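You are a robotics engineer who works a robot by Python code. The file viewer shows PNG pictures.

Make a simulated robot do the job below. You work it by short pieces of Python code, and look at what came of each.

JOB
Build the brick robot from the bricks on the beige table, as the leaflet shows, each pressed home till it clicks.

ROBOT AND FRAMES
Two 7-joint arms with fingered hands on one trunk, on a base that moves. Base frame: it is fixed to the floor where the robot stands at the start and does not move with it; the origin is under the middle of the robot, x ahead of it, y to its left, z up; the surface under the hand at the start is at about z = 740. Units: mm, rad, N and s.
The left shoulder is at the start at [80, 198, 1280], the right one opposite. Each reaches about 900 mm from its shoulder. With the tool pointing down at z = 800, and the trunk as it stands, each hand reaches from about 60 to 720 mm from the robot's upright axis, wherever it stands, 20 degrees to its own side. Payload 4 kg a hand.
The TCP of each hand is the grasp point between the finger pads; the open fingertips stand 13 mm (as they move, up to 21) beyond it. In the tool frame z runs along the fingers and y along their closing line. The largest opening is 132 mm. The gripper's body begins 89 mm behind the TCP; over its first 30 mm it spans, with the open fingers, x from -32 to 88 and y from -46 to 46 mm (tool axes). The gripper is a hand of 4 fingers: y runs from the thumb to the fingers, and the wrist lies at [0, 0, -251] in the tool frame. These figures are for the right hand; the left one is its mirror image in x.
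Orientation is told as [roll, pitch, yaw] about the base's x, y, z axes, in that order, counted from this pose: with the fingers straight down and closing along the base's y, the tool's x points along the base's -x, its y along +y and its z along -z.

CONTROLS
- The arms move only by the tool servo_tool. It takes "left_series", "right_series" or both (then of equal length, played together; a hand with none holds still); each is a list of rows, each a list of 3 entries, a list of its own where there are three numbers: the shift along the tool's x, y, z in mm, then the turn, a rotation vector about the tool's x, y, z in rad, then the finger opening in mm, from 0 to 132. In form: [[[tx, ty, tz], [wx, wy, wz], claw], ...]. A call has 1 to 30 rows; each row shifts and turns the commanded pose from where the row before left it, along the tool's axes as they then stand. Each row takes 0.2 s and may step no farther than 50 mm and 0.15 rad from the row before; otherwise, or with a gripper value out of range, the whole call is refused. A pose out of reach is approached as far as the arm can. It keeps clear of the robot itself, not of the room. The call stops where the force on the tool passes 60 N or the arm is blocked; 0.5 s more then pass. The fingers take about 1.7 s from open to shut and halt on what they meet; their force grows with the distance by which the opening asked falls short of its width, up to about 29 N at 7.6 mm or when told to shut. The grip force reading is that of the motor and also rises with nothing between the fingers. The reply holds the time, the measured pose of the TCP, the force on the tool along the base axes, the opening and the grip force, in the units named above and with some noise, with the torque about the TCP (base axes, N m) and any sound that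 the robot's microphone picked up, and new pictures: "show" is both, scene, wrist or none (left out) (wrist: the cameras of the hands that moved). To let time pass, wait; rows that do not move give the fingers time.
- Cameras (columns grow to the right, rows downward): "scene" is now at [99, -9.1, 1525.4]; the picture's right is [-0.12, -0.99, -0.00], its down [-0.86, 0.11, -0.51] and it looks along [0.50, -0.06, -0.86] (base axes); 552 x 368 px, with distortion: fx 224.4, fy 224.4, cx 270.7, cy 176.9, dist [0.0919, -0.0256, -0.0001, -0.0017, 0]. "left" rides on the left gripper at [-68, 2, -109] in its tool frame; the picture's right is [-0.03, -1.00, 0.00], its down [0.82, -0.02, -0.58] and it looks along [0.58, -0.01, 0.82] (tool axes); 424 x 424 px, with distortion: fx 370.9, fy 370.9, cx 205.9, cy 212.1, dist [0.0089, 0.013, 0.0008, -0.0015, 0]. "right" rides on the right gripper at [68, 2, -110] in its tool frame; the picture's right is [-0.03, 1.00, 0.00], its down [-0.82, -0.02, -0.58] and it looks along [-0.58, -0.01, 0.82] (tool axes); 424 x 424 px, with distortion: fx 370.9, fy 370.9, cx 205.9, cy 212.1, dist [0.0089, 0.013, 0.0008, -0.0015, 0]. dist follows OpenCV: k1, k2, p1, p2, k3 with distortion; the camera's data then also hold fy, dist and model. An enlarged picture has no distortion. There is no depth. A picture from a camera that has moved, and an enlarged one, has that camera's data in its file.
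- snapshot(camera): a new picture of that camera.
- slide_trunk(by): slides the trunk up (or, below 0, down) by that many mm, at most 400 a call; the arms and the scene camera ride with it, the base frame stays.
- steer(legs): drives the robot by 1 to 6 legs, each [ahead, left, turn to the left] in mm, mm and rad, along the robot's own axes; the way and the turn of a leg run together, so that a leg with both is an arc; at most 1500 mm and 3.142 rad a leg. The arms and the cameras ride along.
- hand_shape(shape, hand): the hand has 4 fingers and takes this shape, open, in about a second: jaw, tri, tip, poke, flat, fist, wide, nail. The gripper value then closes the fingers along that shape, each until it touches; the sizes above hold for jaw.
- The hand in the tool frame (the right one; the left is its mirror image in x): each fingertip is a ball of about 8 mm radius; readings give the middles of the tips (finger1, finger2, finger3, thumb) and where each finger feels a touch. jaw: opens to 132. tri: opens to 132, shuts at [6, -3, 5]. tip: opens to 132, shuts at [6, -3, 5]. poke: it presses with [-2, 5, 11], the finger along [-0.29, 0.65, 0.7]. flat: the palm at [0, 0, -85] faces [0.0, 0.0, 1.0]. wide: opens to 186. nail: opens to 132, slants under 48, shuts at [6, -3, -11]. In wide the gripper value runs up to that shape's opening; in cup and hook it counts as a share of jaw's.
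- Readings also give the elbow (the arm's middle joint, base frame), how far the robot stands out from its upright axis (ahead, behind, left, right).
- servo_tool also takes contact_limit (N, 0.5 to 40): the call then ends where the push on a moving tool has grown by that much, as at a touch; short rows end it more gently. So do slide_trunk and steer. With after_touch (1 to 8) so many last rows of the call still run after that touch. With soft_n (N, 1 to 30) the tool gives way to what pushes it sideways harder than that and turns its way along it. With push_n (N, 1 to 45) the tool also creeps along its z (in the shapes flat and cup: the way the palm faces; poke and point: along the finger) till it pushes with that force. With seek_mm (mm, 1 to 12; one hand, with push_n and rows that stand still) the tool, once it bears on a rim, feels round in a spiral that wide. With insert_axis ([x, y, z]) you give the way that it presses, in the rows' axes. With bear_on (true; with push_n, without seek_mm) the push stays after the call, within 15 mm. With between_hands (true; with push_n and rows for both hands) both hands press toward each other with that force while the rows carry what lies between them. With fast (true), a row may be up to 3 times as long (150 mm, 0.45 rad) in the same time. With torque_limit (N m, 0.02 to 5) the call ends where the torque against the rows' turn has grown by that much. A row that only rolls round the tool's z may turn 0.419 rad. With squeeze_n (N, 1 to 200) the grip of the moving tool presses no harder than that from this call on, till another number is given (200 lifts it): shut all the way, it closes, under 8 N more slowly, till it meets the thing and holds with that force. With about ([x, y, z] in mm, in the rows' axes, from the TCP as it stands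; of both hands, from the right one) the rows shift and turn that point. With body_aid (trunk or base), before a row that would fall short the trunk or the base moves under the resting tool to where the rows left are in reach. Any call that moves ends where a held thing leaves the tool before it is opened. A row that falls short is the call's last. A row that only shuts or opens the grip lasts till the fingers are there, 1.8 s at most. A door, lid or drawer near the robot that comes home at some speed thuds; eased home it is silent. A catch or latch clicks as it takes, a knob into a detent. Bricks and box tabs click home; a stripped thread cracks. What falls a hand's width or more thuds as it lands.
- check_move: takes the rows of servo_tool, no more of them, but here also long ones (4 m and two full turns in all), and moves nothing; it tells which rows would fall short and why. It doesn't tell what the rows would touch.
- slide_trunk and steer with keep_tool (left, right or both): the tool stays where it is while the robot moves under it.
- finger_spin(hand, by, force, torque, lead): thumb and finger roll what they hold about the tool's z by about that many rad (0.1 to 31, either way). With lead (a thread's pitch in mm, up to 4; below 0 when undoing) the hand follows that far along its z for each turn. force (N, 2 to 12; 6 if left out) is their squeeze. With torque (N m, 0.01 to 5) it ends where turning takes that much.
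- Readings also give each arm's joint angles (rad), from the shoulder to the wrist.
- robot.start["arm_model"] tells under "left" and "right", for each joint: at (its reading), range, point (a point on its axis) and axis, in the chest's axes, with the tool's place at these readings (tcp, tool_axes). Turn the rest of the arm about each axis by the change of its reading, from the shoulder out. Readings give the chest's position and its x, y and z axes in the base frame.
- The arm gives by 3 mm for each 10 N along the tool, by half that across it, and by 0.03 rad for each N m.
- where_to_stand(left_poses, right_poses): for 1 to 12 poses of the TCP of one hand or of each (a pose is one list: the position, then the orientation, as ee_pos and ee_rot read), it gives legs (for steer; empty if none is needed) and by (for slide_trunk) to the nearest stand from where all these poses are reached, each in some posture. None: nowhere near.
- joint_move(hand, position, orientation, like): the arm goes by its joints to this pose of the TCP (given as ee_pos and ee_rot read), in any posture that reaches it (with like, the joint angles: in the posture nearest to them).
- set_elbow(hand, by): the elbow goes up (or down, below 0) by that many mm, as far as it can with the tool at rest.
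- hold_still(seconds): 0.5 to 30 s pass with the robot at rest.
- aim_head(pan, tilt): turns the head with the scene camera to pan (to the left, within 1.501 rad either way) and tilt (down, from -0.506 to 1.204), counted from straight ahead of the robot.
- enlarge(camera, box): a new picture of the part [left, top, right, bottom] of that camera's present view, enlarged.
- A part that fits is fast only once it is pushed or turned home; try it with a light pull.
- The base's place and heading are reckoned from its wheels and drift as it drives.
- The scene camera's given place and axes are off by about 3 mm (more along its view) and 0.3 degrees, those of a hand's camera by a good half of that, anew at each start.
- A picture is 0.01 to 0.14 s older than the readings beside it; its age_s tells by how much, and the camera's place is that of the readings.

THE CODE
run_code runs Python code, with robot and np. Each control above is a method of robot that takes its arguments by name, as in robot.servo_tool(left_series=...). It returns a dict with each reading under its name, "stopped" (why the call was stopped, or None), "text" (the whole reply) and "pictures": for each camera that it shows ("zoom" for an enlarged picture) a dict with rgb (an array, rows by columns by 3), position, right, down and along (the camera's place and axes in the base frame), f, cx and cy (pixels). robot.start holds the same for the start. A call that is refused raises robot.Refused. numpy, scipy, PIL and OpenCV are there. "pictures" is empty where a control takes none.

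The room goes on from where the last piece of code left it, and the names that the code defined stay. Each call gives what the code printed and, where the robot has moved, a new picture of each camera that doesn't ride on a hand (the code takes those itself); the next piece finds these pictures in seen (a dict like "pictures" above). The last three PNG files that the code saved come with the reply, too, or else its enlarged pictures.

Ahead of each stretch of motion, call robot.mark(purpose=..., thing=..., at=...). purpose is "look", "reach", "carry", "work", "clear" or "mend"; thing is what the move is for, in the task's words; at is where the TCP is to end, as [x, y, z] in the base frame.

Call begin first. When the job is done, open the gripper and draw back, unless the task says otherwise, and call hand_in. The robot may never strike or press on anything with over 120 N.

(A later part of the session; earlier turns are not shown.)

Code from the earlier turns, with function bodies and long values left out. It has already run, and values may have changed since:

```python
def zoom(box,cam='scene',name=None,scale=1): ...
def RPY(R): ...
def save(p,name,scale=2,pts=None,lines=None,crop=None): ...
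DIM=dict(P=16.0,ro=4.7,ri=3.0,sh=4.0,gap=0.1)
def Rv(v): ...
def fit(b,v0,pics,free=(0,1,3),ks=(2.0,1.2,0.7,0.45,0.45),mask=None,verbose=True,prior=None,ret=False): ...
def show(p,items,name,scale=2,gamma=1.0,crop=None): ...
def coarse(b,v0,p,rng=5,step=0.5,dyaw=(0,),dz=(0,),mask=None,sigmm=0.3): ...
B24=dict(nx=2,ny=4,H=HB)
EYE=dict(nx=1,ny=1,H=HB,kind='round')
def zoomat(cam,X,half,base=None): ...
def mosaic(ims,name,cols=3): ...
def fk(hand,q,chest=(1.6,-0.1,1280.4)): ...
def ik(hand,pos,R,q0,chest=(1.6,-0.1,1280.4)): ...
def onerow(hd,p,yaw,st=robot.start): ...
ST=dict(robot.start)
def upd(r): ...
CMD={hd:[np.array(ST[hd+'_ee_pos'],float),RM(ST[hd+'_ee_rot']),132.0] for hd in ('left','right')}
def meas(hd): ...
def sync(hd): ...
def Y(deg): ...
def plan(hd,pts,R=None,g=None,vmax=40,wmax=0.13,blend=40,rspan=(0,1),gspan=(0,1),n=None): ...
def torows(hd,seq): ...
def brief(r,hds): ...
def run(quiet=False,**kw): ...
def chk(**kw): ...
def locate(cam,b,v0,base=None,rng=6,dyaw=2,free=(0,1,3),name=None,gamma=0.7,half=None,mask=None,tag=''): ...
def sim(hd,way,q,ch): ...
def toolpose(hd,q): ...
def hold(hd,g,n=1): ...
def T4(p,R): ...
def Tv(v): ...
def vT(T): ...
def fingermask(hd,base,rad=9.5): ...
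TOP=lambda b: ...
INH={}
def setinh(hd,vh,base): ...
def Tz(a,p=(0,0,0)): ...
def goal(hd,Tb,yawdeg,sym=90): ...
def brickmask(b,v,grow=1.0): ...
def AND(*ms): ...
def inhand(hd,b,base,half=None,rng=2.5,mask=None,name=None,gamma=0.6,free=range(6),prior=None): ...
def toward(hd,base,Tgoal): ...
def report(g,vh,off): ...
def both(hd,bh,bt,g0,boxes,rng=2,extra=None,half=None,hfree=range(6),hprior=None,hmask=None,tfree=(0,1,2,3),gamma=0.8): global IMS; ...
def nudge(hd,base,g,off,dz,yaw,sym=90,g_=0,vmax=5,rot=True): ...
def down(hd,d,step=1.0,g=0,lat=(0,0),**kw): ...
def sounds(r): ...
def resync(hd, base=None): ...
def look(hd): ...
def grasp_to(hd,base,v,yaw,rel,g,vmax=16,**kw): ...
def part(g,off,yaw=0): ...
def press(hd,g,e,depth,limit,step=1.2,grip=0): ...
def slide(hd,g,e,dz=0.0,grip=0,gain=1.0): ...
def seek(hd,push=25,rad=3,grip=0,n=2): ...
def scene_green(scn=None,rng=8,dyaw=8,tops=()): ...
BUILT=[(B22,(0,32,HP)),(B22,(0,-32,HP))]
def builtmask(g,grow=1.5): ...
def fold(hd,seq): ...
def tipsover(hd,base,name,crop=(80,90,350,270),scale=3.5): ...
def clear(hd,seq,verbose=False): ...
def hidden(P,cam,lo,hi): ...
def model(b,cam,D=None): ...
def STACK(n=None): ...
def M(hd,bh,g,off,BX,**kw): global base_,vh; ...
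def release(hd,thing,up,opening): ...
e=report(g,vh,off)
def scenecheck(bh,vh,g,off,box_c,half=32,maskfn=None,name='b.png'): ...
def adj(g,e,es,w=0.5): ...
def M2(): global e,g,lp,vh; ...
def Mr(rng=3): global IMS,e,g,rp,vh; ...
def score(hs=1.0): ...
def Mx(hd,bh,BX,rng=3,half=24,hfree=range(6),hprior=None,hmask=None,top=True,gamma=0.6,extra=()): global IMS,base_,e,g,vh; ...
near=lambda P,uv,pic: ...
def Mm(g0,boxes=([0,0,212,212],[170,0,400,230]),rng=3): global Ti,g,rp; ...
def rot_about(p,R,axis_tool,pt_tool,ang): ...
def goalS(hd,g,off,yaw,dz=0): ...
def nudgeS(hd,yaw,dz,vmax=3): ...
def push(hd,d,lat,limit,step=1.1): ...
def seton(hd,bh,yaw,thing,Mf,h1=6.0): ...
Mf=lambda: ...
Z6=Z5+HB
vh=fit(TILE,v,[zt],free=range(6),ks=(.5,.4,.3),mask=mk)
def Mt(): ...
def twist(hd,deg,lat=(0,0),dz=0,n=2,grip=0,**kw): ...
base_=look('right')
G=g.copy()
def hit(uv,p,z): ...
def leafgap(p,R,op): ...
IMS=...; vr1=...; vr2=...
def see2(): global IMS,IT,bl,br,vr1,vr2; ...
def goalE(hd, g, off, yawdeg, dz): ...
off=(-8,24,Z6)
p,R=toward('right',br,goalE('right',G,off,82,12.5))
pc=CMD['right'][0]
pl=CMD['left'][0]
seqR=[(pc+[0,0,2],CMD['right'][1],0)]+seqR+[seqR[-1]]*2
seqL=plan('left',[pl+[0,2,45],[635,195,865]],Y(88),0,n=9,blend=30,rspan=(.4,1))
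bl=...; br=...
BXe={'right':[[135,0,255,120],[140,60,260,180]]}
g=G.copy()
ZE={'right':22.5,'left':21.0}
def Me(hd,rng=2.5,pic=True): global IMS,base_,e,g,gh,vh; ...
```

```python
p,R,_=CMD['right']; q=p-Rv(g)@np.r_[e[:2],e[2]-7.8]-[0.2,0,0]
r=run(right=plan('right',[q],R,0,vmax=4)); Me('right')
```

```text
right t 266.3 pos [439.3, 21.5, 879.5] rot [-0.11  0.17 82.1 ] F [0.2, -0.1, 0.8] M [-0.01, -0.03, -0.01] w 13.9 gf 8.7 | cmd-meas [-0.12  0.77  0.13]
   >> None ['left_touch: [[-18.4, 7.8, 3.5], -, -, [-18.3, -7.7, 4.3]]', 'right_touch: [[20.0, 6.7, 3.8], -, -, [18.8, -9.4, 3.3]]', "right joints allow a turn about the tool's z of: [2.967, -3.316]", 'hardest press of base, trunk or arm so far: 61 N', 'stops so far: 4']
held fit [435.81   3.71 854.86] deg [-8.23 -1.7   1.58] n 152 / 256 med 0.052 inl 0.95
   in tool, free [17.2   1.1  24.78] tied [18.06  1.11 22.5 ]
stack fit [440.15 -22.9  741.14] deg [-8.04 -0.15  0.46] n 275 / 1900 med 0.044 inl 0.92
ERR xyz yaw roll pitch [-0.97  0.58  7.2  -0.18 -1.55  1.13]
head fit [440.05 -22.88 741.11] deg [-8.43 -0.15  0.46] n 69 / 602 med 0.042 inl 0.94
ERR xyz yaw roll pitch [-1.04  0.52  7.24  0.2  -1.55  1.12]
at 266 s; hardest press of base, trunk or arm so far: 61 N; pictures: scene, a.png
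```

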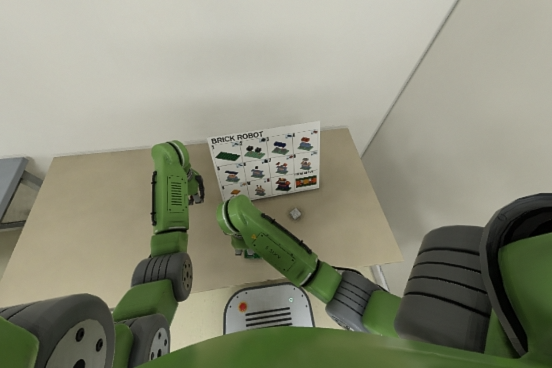

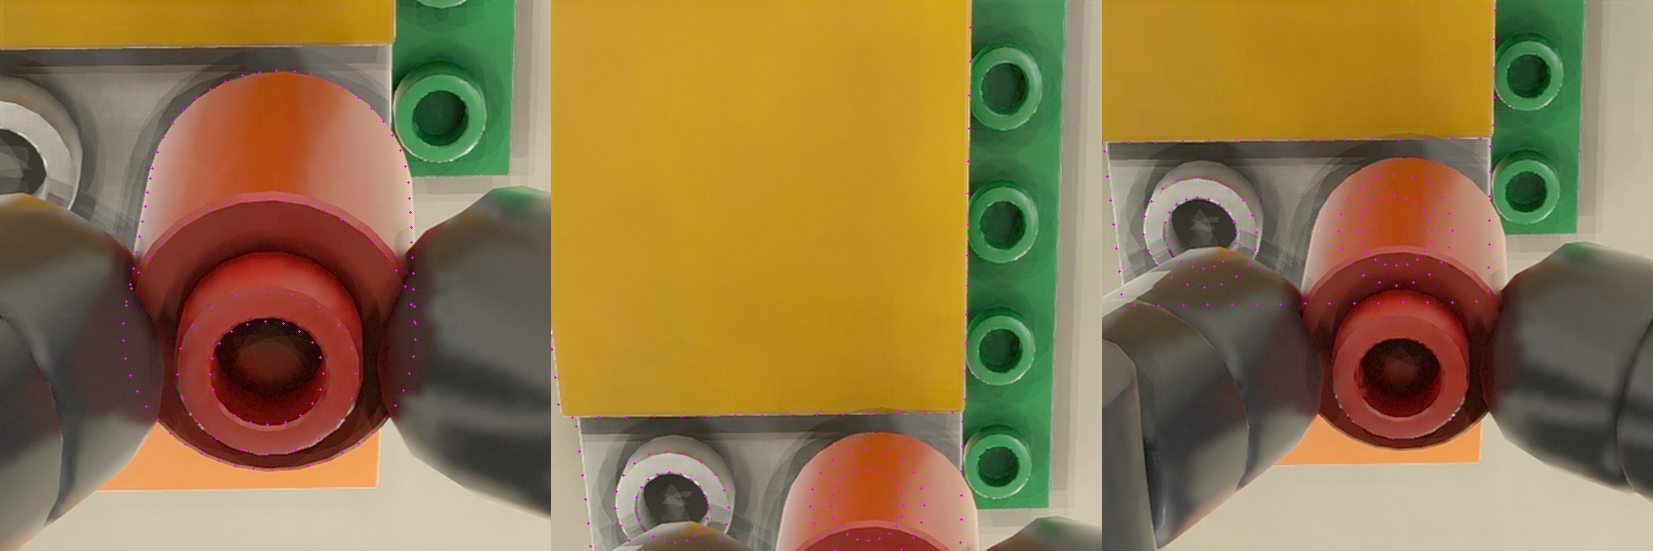

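```python
r=slide('right',g,e,dz=-1.0,gain=0.85); Me('right')
```

```text
right t 266.9 pos [438.2, 21.2, 878.2] rot [-0.11  0.23 82.1 ] F [0.7, -1.2, 0.5] M [0.0, 0.0, 0.03] w 13.9 gf 9.3 | cmd-meas [1.79 0.5  0.43]
   >> None ['left_touch: [[-18.3, 7.8, 4.3], -, -, [-18.1, -8.6, 4.4]]', 'right_touch: [[19.9, 6.8, 4.2], -, -, [18.8, -9.1, 3.8]]', "right joints allow a turn about the tool's z of: [2.967, -3.316]", 'hardest press of base, trunk or arm so far: 61 N', 'stops so far: 4']
held fit [436.67   2.56 853.12] deg [-8.04 -1.71  1.43] n 137 / 256 med 0.046 inl 0.97
   in tool, free [17.18  1.04 24.77] tied [18.04  1.05 22.5 ]
stack fit [441.07 -24.47 741.09] deg [-8.09 -0.21  0.44] n 271 / 1900 med 0.043 inl 0.93
ERR xyz yaw roll pitch [-1.06  0.87  5.53  0.05 -1.49  0.99]
head fit [440.99 -24.54 741.31] deg [-8.39 -0.21  0.44] n 69 / 602 med 0.045 inl 0.96
ERR xyz yaw roll pitch [-1.12  0.91  5.31  0.35 -1.5   0.99]
at 267 s; hardest press of base, trunk or arm so far: 61 N; pictures: scene, a.png
```

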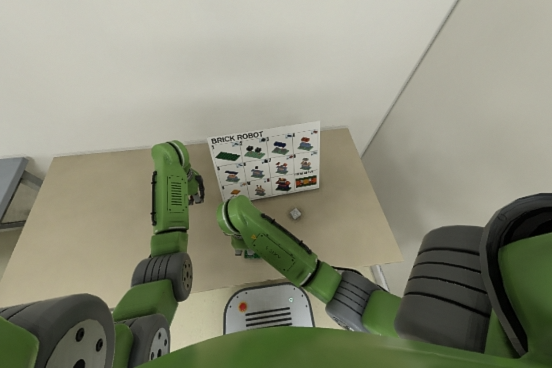

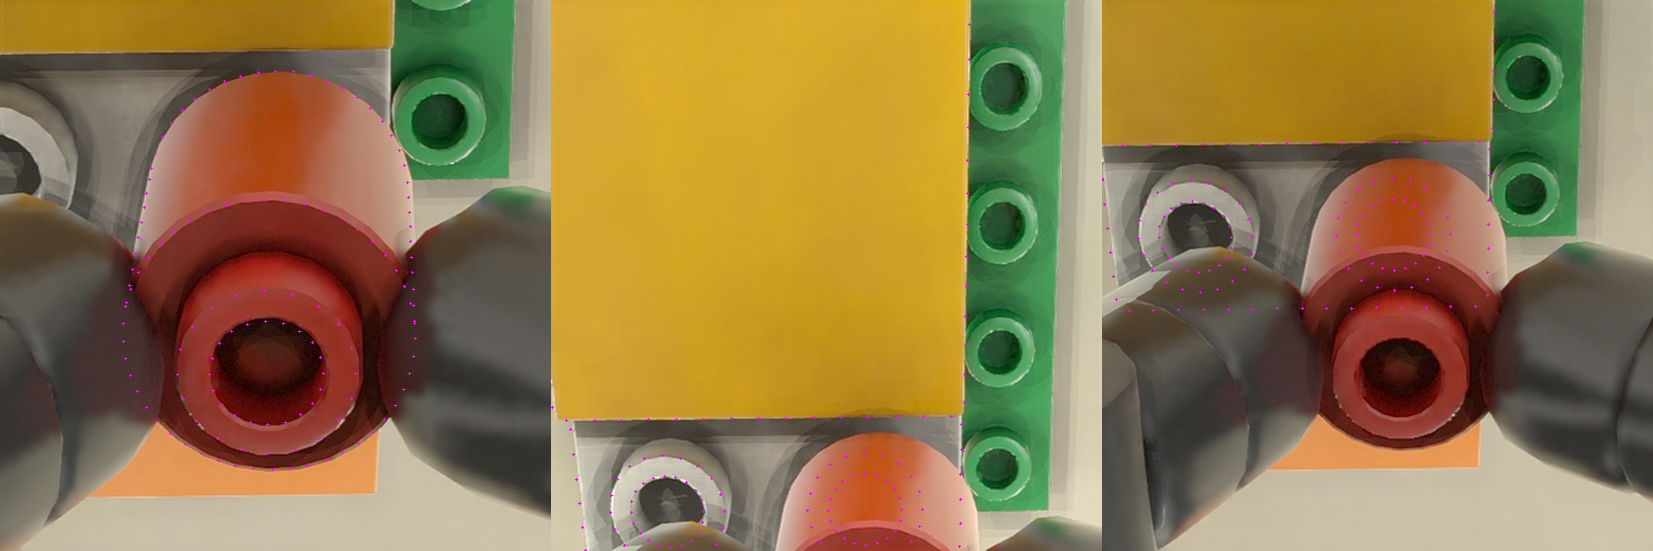

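```python
lat=-(Rv(g)@np.r_[e[:2],0])[:2]; p,R,_=CMD['right']; q=p+np.r_[lat,0.1]
r=run(right=[(q,R,0),(q,R,0)]); Me('right')
```

```text
right t 267.5 pos [440.8, 22.1, 878.4] rot [-0.11  0.17 82.1 ] F [-0.6, 0.6, 0.1] M [-0.02, 0.0, 0.04] w 13.9 gf 8.6 | cmd-meas [ 0.17 -1.45  0.33]
   >> None ['left_touch: [[-18.5, 7.7, 4.2], -, -, [-18.3, -8.3, 4.1]]', 'right_touch: [[18.9, 6.7, 3.0], -, -, [19.3, -9.7, 3.7]]', "right joints allow a turn about the tool's z of: [2.967, -3.316]", 'hardest press of base, trunk or arm so far: 61 N', 'stops so far: 4']
held fit [436.91   2.18 853.5 ] deg [-8.09 -1.63  1.41] n 153 / 256 med 0.059 inl 0.95
   in tool, free [17.16  1.03 24.9 ] tied [18.06  1.05 22.5 ]
stack fit [440.07 -22.9  739.82] deg [-8.05 -0.16  0.44] n 255 / 1864 med 0.041 inl 0.88
ERR xyz yaw roll pitch [ 0.46 -0.83  7.29 -0.04 -1.47  0.97]
head fit [440.04 -22.79 739.52] deg [-8.34 -0.16  0.44] n 55 / 602 med 0.034 inl 0.95
ERR xyz yaw roll pitch [ 0.37 -0.97  7.59  0.25 -1.48  0.97]
at 267 s; hardest press of base, trunk or arm so far: 61 N; pictures: scene, a.png
```

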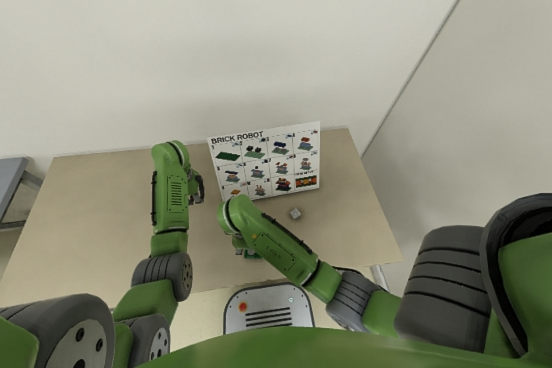

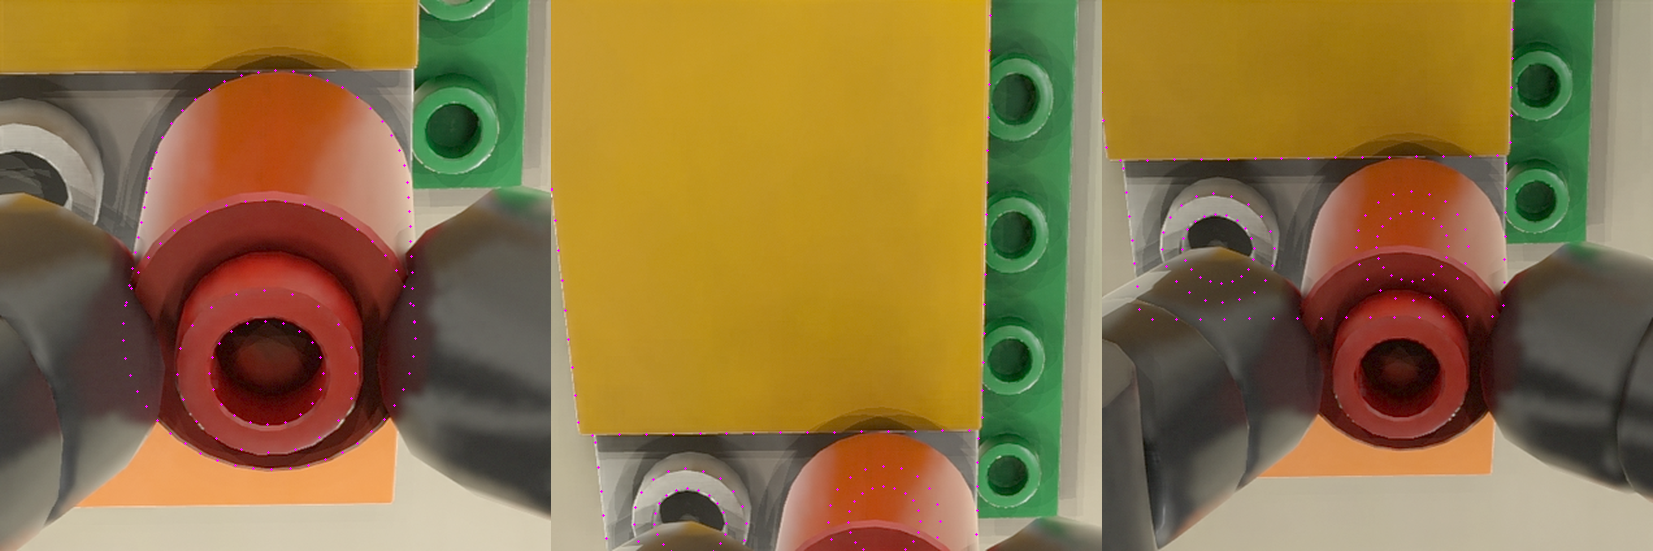

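```python
robot.mark(purpose='work',thing='red round 1x1 eye',at=(np.array(ST['right_ee_pos'])-[0,0,7.3]).tolist())
lat=(Rv(g)@np.r_[-0.3,0.75,0])[:2]
r=down('right',5.2,step=0.9,lat=lat,contact_limit=3); print(r['right_fingertips']); Me('right')
```

```text
right t 269.0 pos [439.7, 21.6, 873.5] rot [-0.11  0.17 82.1 ] F [-0.2, 0.1, 2.0] M [-0.05, 0.04, -0.04] w 13.9 gf 9.3 | cmd-meas [ 1.07 -0.17  0.03]
   >> None ['left_touch: [[-18.3, 7.7, 4.3], -, -, [-17.8, -8.0, 3.8]]', 'right_touch: [[19.3, 6.5, 4.0], -, -, [18.9, -10.0, 3.5]]', "right joints allow a turn about the tool's z of: [2.967, -3.316]", 'hardest press of base, trunk or arm so far: 61 N', 'stops so far: 4']
[[17.9, 11.8, 4.2], [-18.6, 6.0, 1.3], [-18.3, -6.0, 2.2], [17.9, -13.5, 4.7]]
held fit [437.     3.15 847.67] deg [-8.05 -0.51  2.94] n 134 / 254 med 0.057 inl 0.97
   in tool, free [16.87  1.55 24.38] tied [17.59  1.55 22.5 ]
stack fit [440.04 -23.16 739.22] deg [-8.13 -0.19  0.59] n 233 / 1814 med 0.042 inl 0.88
ERR xyz yaw roll pitch [ 0.13  0.54  1.55  0.09 -0.32  2.34]
head fit [439.99 -22.96 738.68] deg [-8.44 -0.19  0.59] n 52 / 602 med 0.026 inl 0.92
ERR xyz yaw roll pitch [ 0.07  0.32  2.08  0.4  -0.32  2.34]
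at 269 s; hardest press of base, trunk or arm so far: 61 N; pictures: scene, a.png
```

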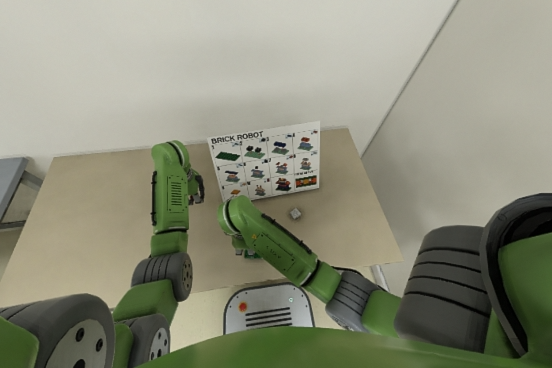

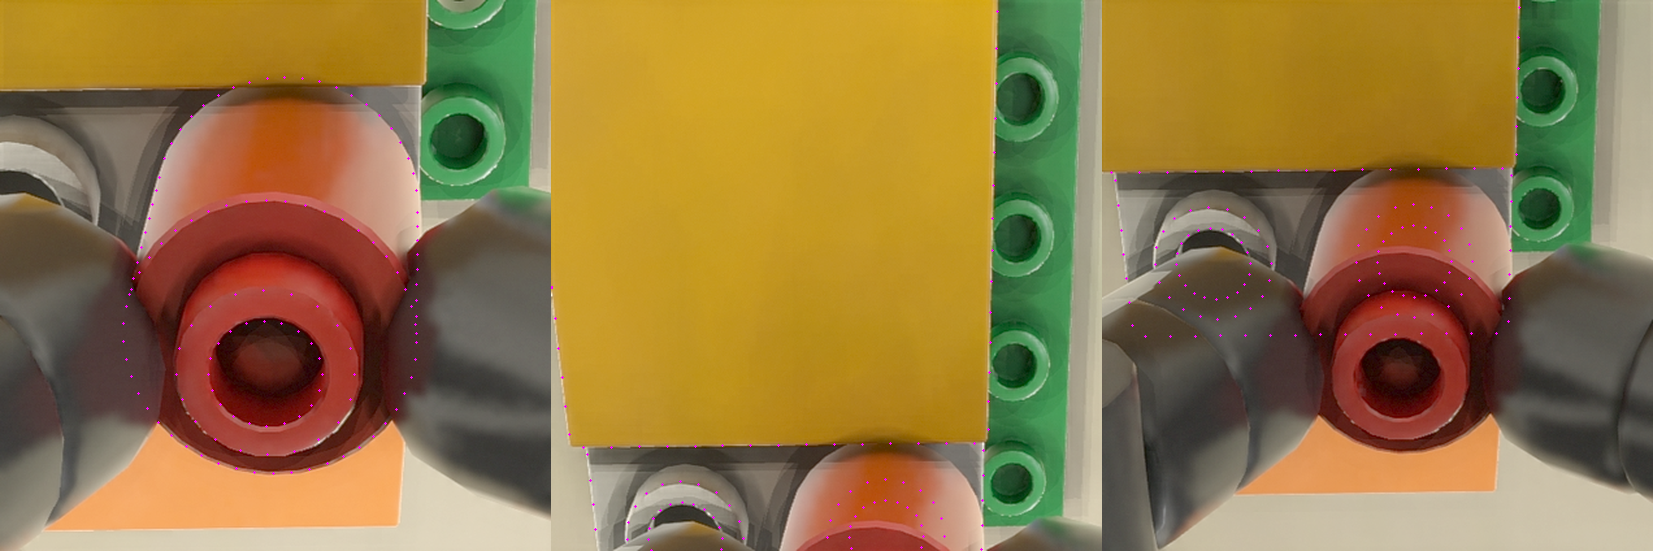

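```python
r=push('right',4.5,(-0.6,0.0),10,step=0.9); print(r['right_fingertips'],r.get('heard')); Me('right')
```

```text
right t 270.2 pos [441.1, 21.6, 871.1] rot [-0.11  0.23 82.1 ] F [0.8, 0.1, 4.2] M [-0.04, 0.04, 0.0] w 13.2 gf 20.1 | cmd-meas [-0.93 -0.17 -2.07]
   >> None ['left_touch: [[-17.5, 6.9, 4.0], -, -, [-18.1, -7.6, 4.1]]', 'right_touch: [[19.1, 7.9, 3.8], -, -, [18.5, -7.9, 4.0]]', "right joints allow a turn about the tool's z of: [2.967, -3.316]", 'hardest press of base, trunk or arm so far: 61 N', 'stops so far: 4']
[[17.9, 11.8, 4.2], [-17.6, 5.2, 1.0], [-17.8, -5.0, 1.4], [18.2, -13.2, 4.2]] None
held fit [437.73   4.01 845.75] deg [-8.13 -1.08  1.53] n 125 / 256 med 0.055 inl 0.96
   in tool, free [17.06  1.65 23.96] tied [17.61  1.66 22.5 ]
stack fit [440.98 -22.18 739.81] deg [-8.25 -0.16  0.47] n 209 / 1814 med 0.036 inl 0.90
ERR xyz yaw roll pitch [ 0.13  0.6  -1.38  0.12 -0.92  1.06]
head fit [440.96 -22.09 739.59] deg [-8.48 -0.16  0.47] n 42 / 602 med 0.028 inl 1.00
ERR xyz yaw roll pitch [ 0.07  0.47 -1.17  0.35 -0.92  1.06]
at 270 s; hardest press of base, trunk or arm so far: 61 N; pictures: scene, a.png
```

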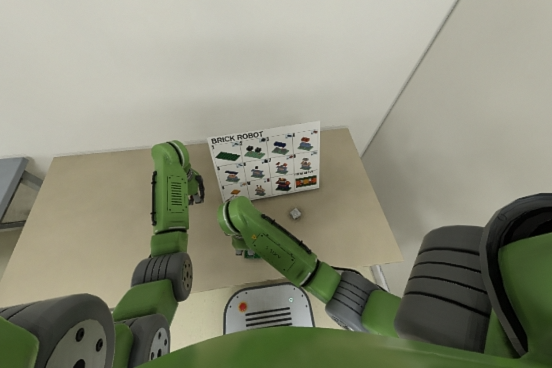

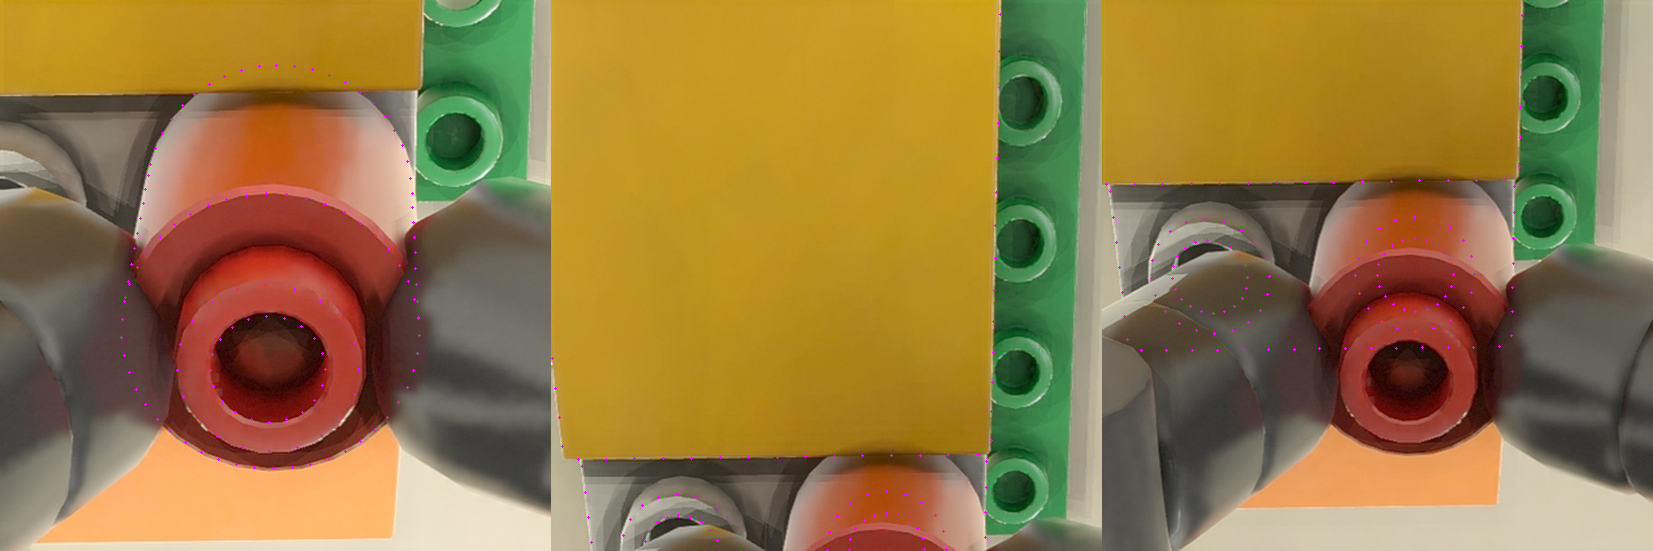

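```python
r=push('right',2.0,(-0.2,0.0),6,step=0.7); print(r['right_fingertips'],r.get('heard')); Me('right')
```

```text
right t 271.0 pos [440.3, 22.4, 869.4] rot [-0.17  0.23 82.1 ] F [-0.1, 0.1, 4.8] M [-0.07, 0.05, 0.01] w 13.3 gf 19.9 | cmd-meas [-0.33 -0.97 -2.37]
   >> None ['left_touch: [[-17.8, 7.7, 4.4], -, -, [-18.1, -8.6, 4.4]]', 'right_touch: [[19.0, 6.5, 3.7], -, -, [19.3, -7.9, 4.5]]', "right joints allow a turn about the tool's z of: [2.967, -3.316]", 'heard: click', 'hardest press of base, trunk or arm so far: 61 N', 'stops so far: 4']
[[17.9, 11.8, 4.2], [-17.6, 5.2, 1.0], [-17.8, -5.0, 1.4], [18.2, -13.2, 4.2]] click
held fit [437.25   4.05 844.41] deg [-8.25 -2.65  0.55] n 121 / 256 med 0.055 inl 0.97
   in tool, free [17.55  1.44 23.87] tied [18.07  1.45 22.5 ]
stack fit [440.61 -22.51 739.85] deg [-8.25 -0.22  0.39] n 219 / 1844 med 0.044 inl 0.94
ERR xyz yaw roll pitch [ 0.12  0.88 -2.82  0.   -2.43  0.16]
head fit [440.59 -22.37 739.49] deg [-8.51 -0.22  0.39] n 37 / 602 med 0.022 inl 0.97
ERR xyz yaw roll pitch [ 0.05  0.71 -2.46  0.26 -2.43  0.16]
at 271 s; hardest press of base, trunk or arm so far: 61 N; pictures: scene, a.png
```

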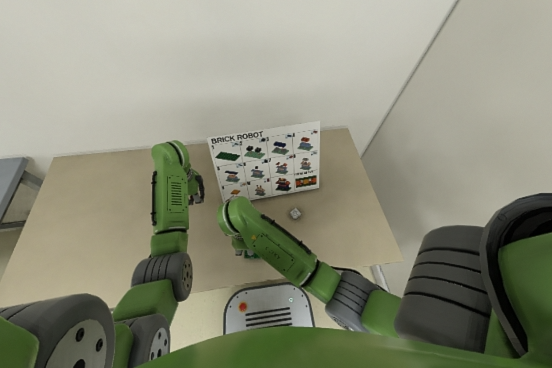

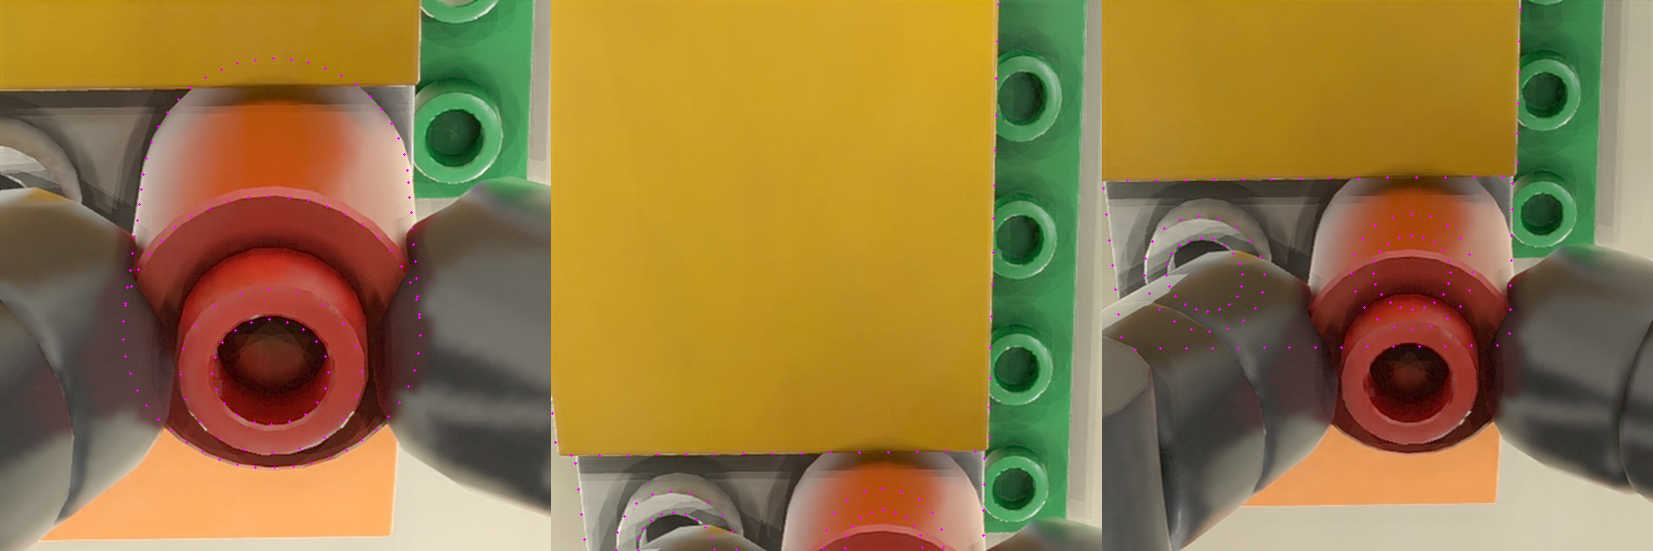

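```python
BUILT.append((EYE,(-8,24,Z6)))
robot.mark(purpose='clear',thing='red round 1x1 eye',at=[550,-240,905])
p,R,_=CMD['right']; q=p+[0,0.3,1.7]
r=run(right=[(q,R,0),(q+[0,0,.2],R,22),(q+[0,0,2],R,30),(q+[0,0,6],R,30)])
print(r.get('right_touch'),r['right_fingertips'])
base_=look('right'); IMS=[]; mk=fingermask('right',base_)
zs=[zoom(b,cam='right') for b in BXe['right']]
g=coarse(STACK(),np.r_[g[:4],0,0],base_,rng=3,step=0.4,dz=(-1,0,1),mask=mk)
g=fit(STACK(),g,zs,free=(0,1,2,3),ks=(1.2,.9,.7,.5),mask=mk); G=g.copy()
mosaic([show(z,[(STACK(),g)],None,scale=1.3,gamma=.7) for z in zs]+[show(base_,[],None,scale=1.3)],'a.png')
```

```text
right t 273.1 pos [438.9, 21.0, 874.7] rot [-0.11  0.17 82.1 ] F [0.2, 0.1, 0.3] M [-0.01, -0.01, -0.02] w 29.5 gf 0.2 | cmd-meas [1.07 0.73 0.03]
   >> None ['left_touch: [[-18.1, 7.0, 4.2], -, -, [-18.3, -9.0, 3.6]]', "right joints allow a turn about the tool's z of: [2.967, -3.316]", 'hardest press of base, trunk or arm so far: 61 N', 'stops so far: 4']
None [[17.8, 22.7, 6.0], [-17.6, 23.1, 5.3], [-18.4, -22.8, 5.4], [18.3, -23.4, 4.6]]
fit [440.62 -23.18 741.75] deg [-7.19  0.    0.  ] n 351 / 1894 med 0.096 inl 0.74
at 273 s; hardest press of base, trunk or arm so far: 61 N; pictures: scene, a.png
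```

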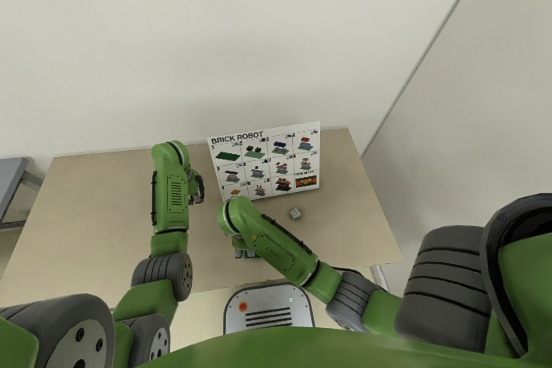

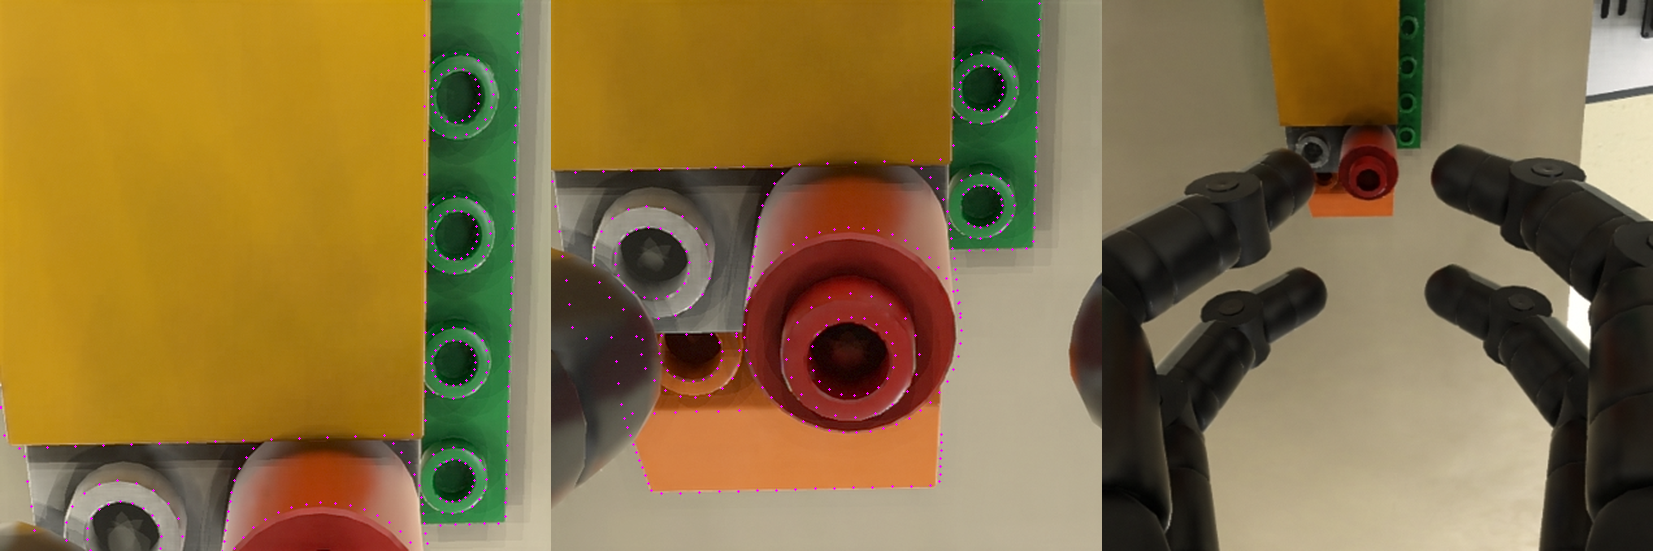

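```python
eyeP=BUILT.pop()
ve=part(g,(-8,24,Z6)); mk2=AND(mk,brickmask(EYE,ve))
g2=fit(STACK(),np.r_[g[:2],740,np.radians(-8),0,0],zs,free=(0,1,2,3),ks=(1.5,1.2,.9),mask=mk2)
g2=fit(STACK(),g2,zs,free=range(6),ks=(.9,.7,.5,.45),mask=mk2,prior={4:0.004,5:0.004})
BUILT.append(eyeP); ve=part(g2,(-8,24,Z6))
ze=[zoomat('right',ve[:3]+[0,0,14],15,base_) for i in range(2)]
for rad in (7.8,7.7,7.6,7.5,7.4):
    E_={**EYE,'nx':(rad+.2)/8,'ny':(rad+.2)/8,'studs':[(0,0)],'bottom':False}
    print(rad,end=' '); v=fit(E_,ve,ze,free=(0,1,2),ks=(.9,.6,.45,.35,.3),mask=mk); report(g2,v,(-8,24,Z6))
save(ze[0],'a.png',scale=2)
```

```text
fit [440.37 -23.15 741.57] deg [-7.43  0.    0.  ] n 382 / 1862 med 0.115 inl 0.70
fit [439.77 -23.19 741.29] deg [-7.88 -0.22  0.37] n 331 / 1866 med 0.050 inl 0.90
7.8 Traceback (most recent call last):
  File "code8", line 84, in fit
    R=Rv(v); cam=R.T@(p['position']-v[:3]); P,T,lab=model(b,cam)
                                                    ~~~~~^^^^^^^
  File "code60", line 7, in model
    if 'parts' not in b: return _model(b,cam,D)
                                ~~~~~~^^^^^^^^^
  File "code8", line 15, in model
    st=b.get('studs',studs(nx,ny))
                     ~~~~~^^^^^^^
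  File "code8", line 10, in studs
    def studs(nx,ny): return [((i-(nx-1)/2)*DIM['P'],(j-(ny-1)/2)*DIM['P']) for i in range(nx) for j in range(ny)]
                                                                                     ~~~~~^^^^
TypeError: 'float' object cannot be interpreted as an integer
at 273 s; hardest press of base, trunk or arm so far: 61 N; pictures: 947_zoom.png, 948_zoom.png
```

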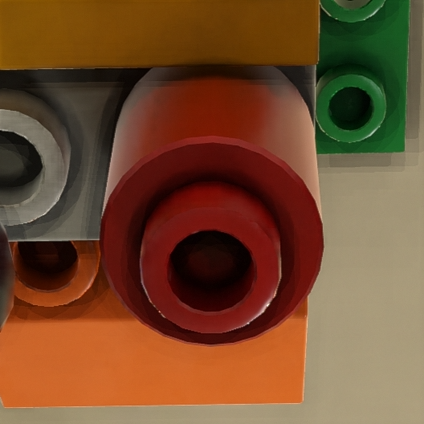

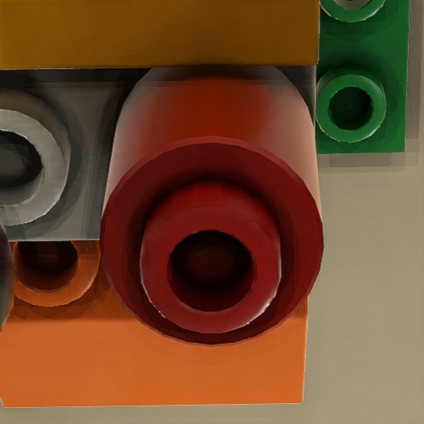

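```python
for rad in (7.8,7.7,7.6,7.5,7.4):
    DIM['gap']=8-rad
    print(rad,end=' '); v=fit({**EYE,'bottom':False},ve,ze,free=(0,1,2),ks=(.9,.6,.45,.35,.3),mask=mk); DIM['gap']=0.2; report(g2,v,(-8,24,Z6))
DIM['gap']=0.2; print(DIM)
show(ze[0],[({**EYE,'bottom':False},ve)],'a.png',scale=2,gamma=.7)
G=np.r_[part(g2,(0,0,Z6))[:2],739.8,g2[3],0,0]; print(G)
bl=look('left'); fm=fingermask('left',bl,rad=8.3); Tt=T4(*toolpose('left',bl)); v0=vT(Tt@INH['left'])
zl=[zoomat('left',v0[:3]+[0,0,12],15,bl) for i in range(2)]
for rad in (7.8,7.6):
    DIM['gap']=8-rad
    v=coarse(EYE,v0,zl[0],rng=1.6,step=0.2,dz=(-1,0,1),mask=fm,sigmm=0.2)
    v=fit(EYE,v,zl,free=(0,1,2,4,5),ks=(.9,.6,.45,.35,.3),mask=fm,prior={4:0.08,5:0.08}); print(rad,(np.linalg.inv(Tt)@Tv(v))[:3,3])
    show(zl[0],[(EYE,v)],'b.png',scale=2,gamma=.7); DIM['gap']=0.2
```

```text
7.8 fit [436.     2.27 849.51] deg [-7.88 -0.22  0.37] n 160 / 212 med 0.048 inl 1.00
ERR xyz yaw roll pitch [ 0.09  0.29 -0.54  0.   -0.    0.  ]
7.7 fit [435.9    1.73 850.63] deg [-7.88 -0.22  0.37] n 160 / 212 med 0.037 inl 0.94
ERR xyz yaw roll pitch [ 0.05 -0.26  0.58  0.   -0.    0.  ]
7.6 fit [435.81   1.21 851.72] deg [-7.88 -0.22  0.37] n 180 / 212 med 0.039 inl 0.89
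ERR xyz yaw roll pitch [ 0.03 -0.79  1.67  0.   -0.    0.  ]
7.5 fit [435.72   0.73 852.73] deg [-7.88 -0.22  0.37] n 178 / 212 med 0.041 inl 0.93
ERR xyz yaw roll pitch [-0.   -1.29  2.68  0.   -0.    0.  ]
7.4 fit [435.99   2.17 849.81] deg [-7.88 -0.22  0.37] n 140 / 212 med 0.022 inl 1.00
ERR xyz yaw roll pitch [ 0.09  0.18 -0.24  0.   -0.    0.  ]
{'P': 16.0, 'ro': 4.63, 'ri': 2.95, 'sh': 4.0, 'gap': 0.2}
[440.51 -22.87 739.8   -0.14   0.     0.  ]
fit [635.67 211.41 842.94] deg [-5.72  0.93  0.97] n 143 / 256 med 0.042 inl 0.99
7.8 [-17.01  -0.96  22.56]
fit [635.57 212.24 844.9 ] deg [-5.72  0.48  1.22] n 150 / 256 med 0.032 inl 1.00
7.6 [-17.84  -0.83  20.6 ]
at 273 s; hardest press of base, trunk or arm so far: 61 N; pictures: a.png, b.png
```

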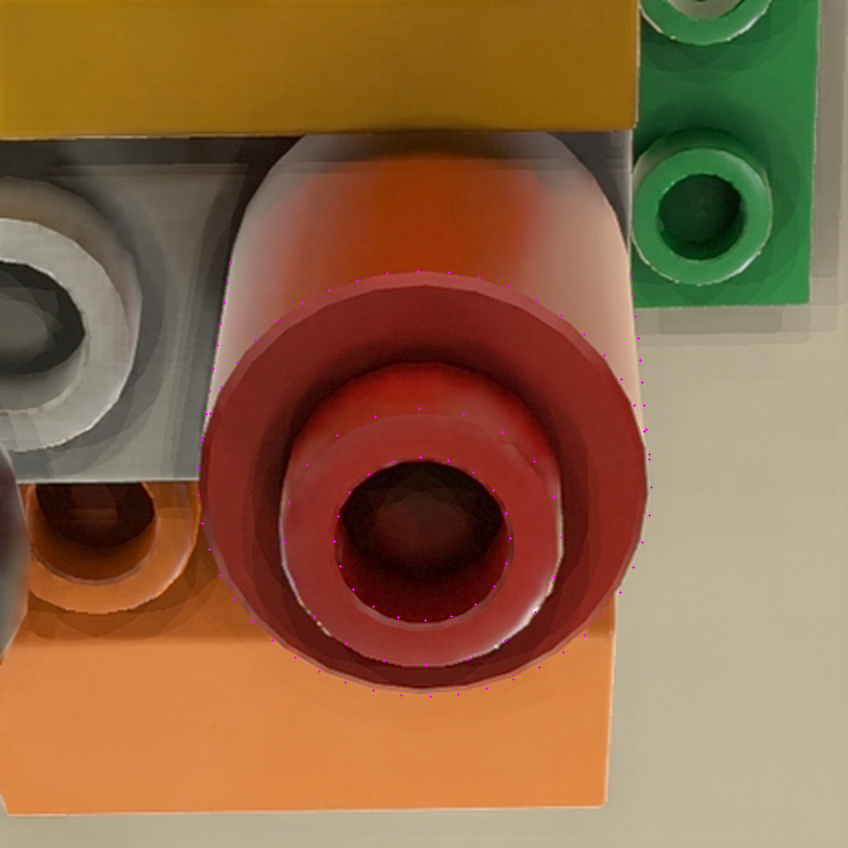

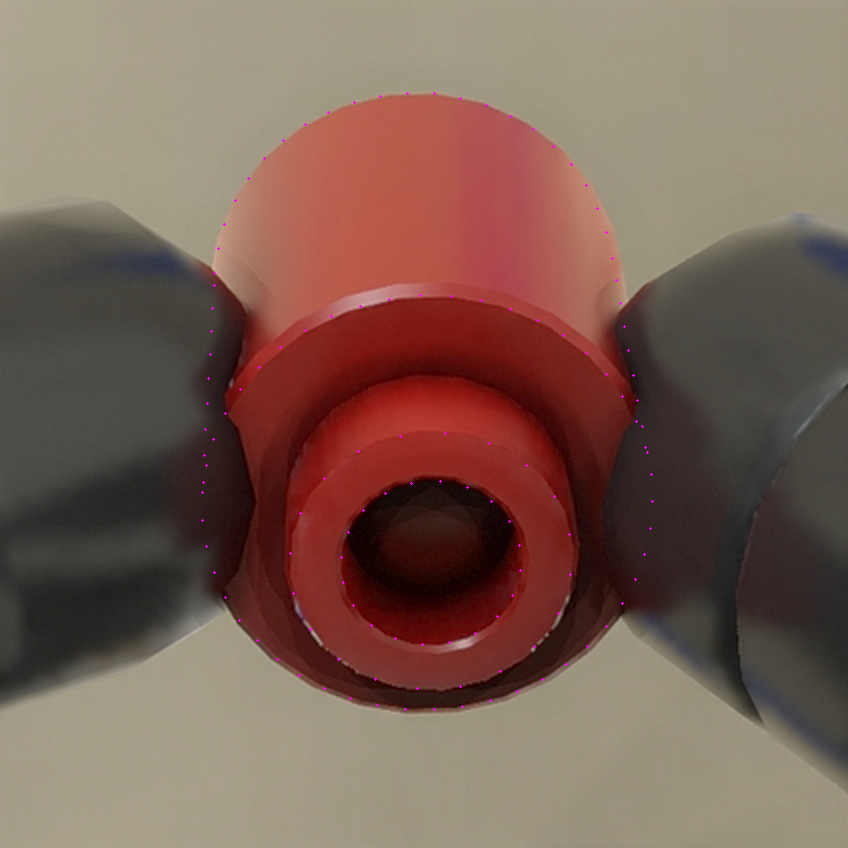

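```python
ZE['left']=20.2; INH['left']=np.linalg.inv(Tt)@Tv(v); 
GL=G+[2.0,-1.0,0,0,0,0]; off=(-8,-24,Z6)
pL_,RL_=toward('left',bl,goalE('left',GL,off,82,12)); print(pL_,np.degrees(RPY(RL_)))
pc=CMD['right'][0]
seqR=plan('right',[pc+[0,0,48],[530,-130,925],[555,-290,905]],Y(70),30,vmax=40,blend=35,rspan=(.3,1))
seqL=plan('left',[[545,20,pL_[2]+22],[480,-62,pL_[2]+20],pL_+[8,0,14],pL_],RL_,0,vmax=36,blend=35,rspan=(.1,.8))
seqL=hold('left',0,3)+seqL+[seqL[-1]]*2
N=max(len(seqR),len(seqL)); A=seqR+[seqR[-1]]*(N-len(seqR))
print([int(np.hypot(*(a[0]-b[0])[:2])) for a,b in zip(A,seqL)])
print(min(leafgap(s[0],s[1],30) for s in seqR),min(leafgap(s[0],s[1],14) for s in seqL))
clear('right',seqR); clear('left',seqL); chk(right=A,left=seqL)
for s in seqL: print(s[0])
```

```text
[427.49 -62.58 879.93] [-1.17  0.56 81.8 ]
[260, 262, 272, 273, 264, 251, 247, 248, 252, 259, 258, 249, 248, 257, 260, 260, 260]
136.23185914114944 43.331117185823835
right trunk margin 32 fold 379 ik err 0 q end [ 0.21 -0.52  1.11  1.21  2.33  2.26 -0.68]
left trunk margin 74 fold 402 ik err 0 q end [-0.86 -0.39  0.62  1.63  2.27  2.33 -0.15]
check: every row is in reach
[635. 195. 865.]
[635. 195. 865.]
[635. 195. 865.]
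[628.65 182.65 867.61]
[615.95 157.96 872.82]
[600.08 127.1  879.33]
[584.21  96.24 885.84]
[568.33  65.37 892.36]
[552.    34.66 898.38]
[532.81   5.19 901.18]
[511.16 -22.69 900.89]
[487.92 -49.17 899.94]
[456.19 -62.31 896.7 ]
[433.97 -62.57 889.66]
[427.49 -62.58 879.93]
[427.49 -62.58 879.93]
[427.49 -62.58 879.93]
at 273 s; hardest press of base, trunk or arm so far: 61 N; pictures: scene
```

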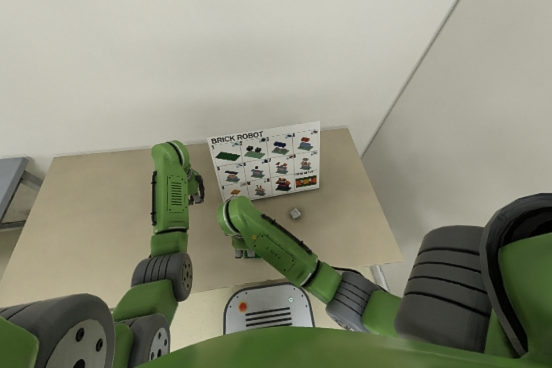

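```python
seqR=plan('right',[pc+[0,0,48],[535,-130,925],[578,-275,900]],Y(70),30,vmax=40,blend=35,rspan=(.3,1))
A=seqR+[seqR[-1]]*(len(seqL)-len(seqR)); print(min(int(np.hypot(*(a[0]-b[0])[:2])) for a,b in zip(A,seqL)))
if clear('right',seqR)>30 and chk(right=A,left=seqL):
    robot.mark(purpose='carry',thing='second red round 1x1 eye',at=(pL_-[0,0,12]).tolist())
    r=run(right=A,left=seqL)
    bl=look('left'); g=GL.copy(); show(bl,[(STACK(),g)],'a.png',scale=2,gamma=.8)
```

```text
238
right trunk margin 41 fold 381 ik err 0 q end [ 0.16 -0.43  1.06  1.15  2.34  2.24 -0.61]
check: every row is in reach
left t 277.4 pos [427.3, -64.6, 880.4] rot [-1.15  0.63 81.88] F [0.3, 0.0, -0.4] M [0.01, -0.03, 0.02] w 13.5 gf 19.8 | cmd-meas [ 0.19  2.02 -0.47]
right t 277.4 pos [578.2, -275.4, 897.9] rot [-0.06 -0.17 70.07] F [0.3, 0.6, 0.0] M [0.0, -0.03, 0.02] w 29.3 gf 0.1 | cmd-meas [-0.2  0.4  2.1]
   >> None ['left_touch: [[-17.7, 7.1, 4.1], -, -, [-17.6, -7.5, 4.1]]', "left joints allow a turn about the tool's z of: [2.967, -3.142]", "right joints allow a turn about the tool's z of: [3.84, -2.443]", 'hardest press of base, trunk or arm so far: 61 N', 'stops so far: 4']
at 277 s; hardest press of base, trunk or arm so far: 61 N; pictures: scene, a.png
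```

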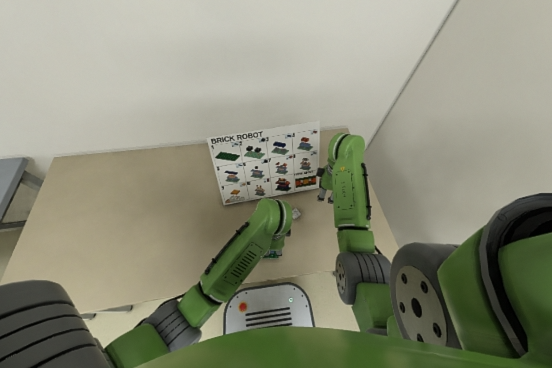

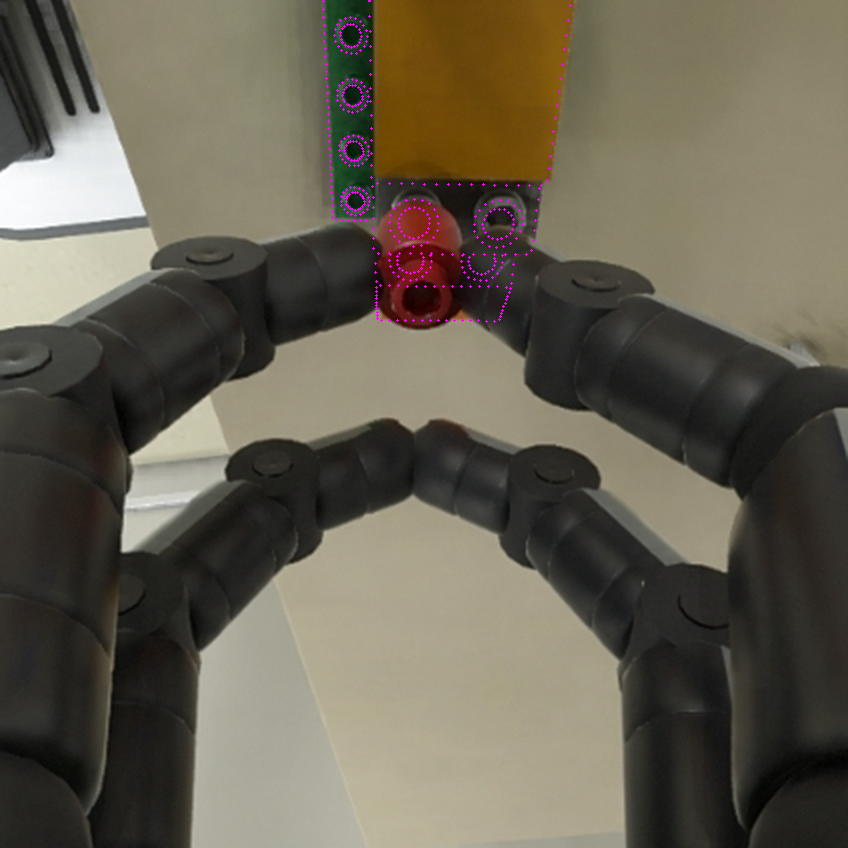

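```python
BXe['left']=[[160,0,295,135],[160,50,290,180]]
Me('left')
```

```text
held fit [431.78 -48.05 858.18] deg [-7.88  0.44 -0.35] n 139 / 256 med 0.035 inl 0.96
   in tool, free [-17.05  -1.05  22.32] tied [-17.88  -1.01  20.2 ]
stack fit [443.29 -23.73 739.7 ] deg [-8.18 -0.3  -0.09] n 322 / 1952 med 0.059 inl 0.87
ERR xyz yaw roll pitch [ 0.17 -1.49 11.66  0.31  0.75 -0.26]
head fit [443.31 -23.74 739.64] deg [-8.29 -0.3  -0.09] n 96 / 624 med 0.023 inl 0.95
ERR xyz yaw roll pitch [ 0.19 -1.5  11.72  0.42  0.75 -0.26]
at 277 s; hardest press of base, trunk or arm so far: 61 N; pictures: a.png
```

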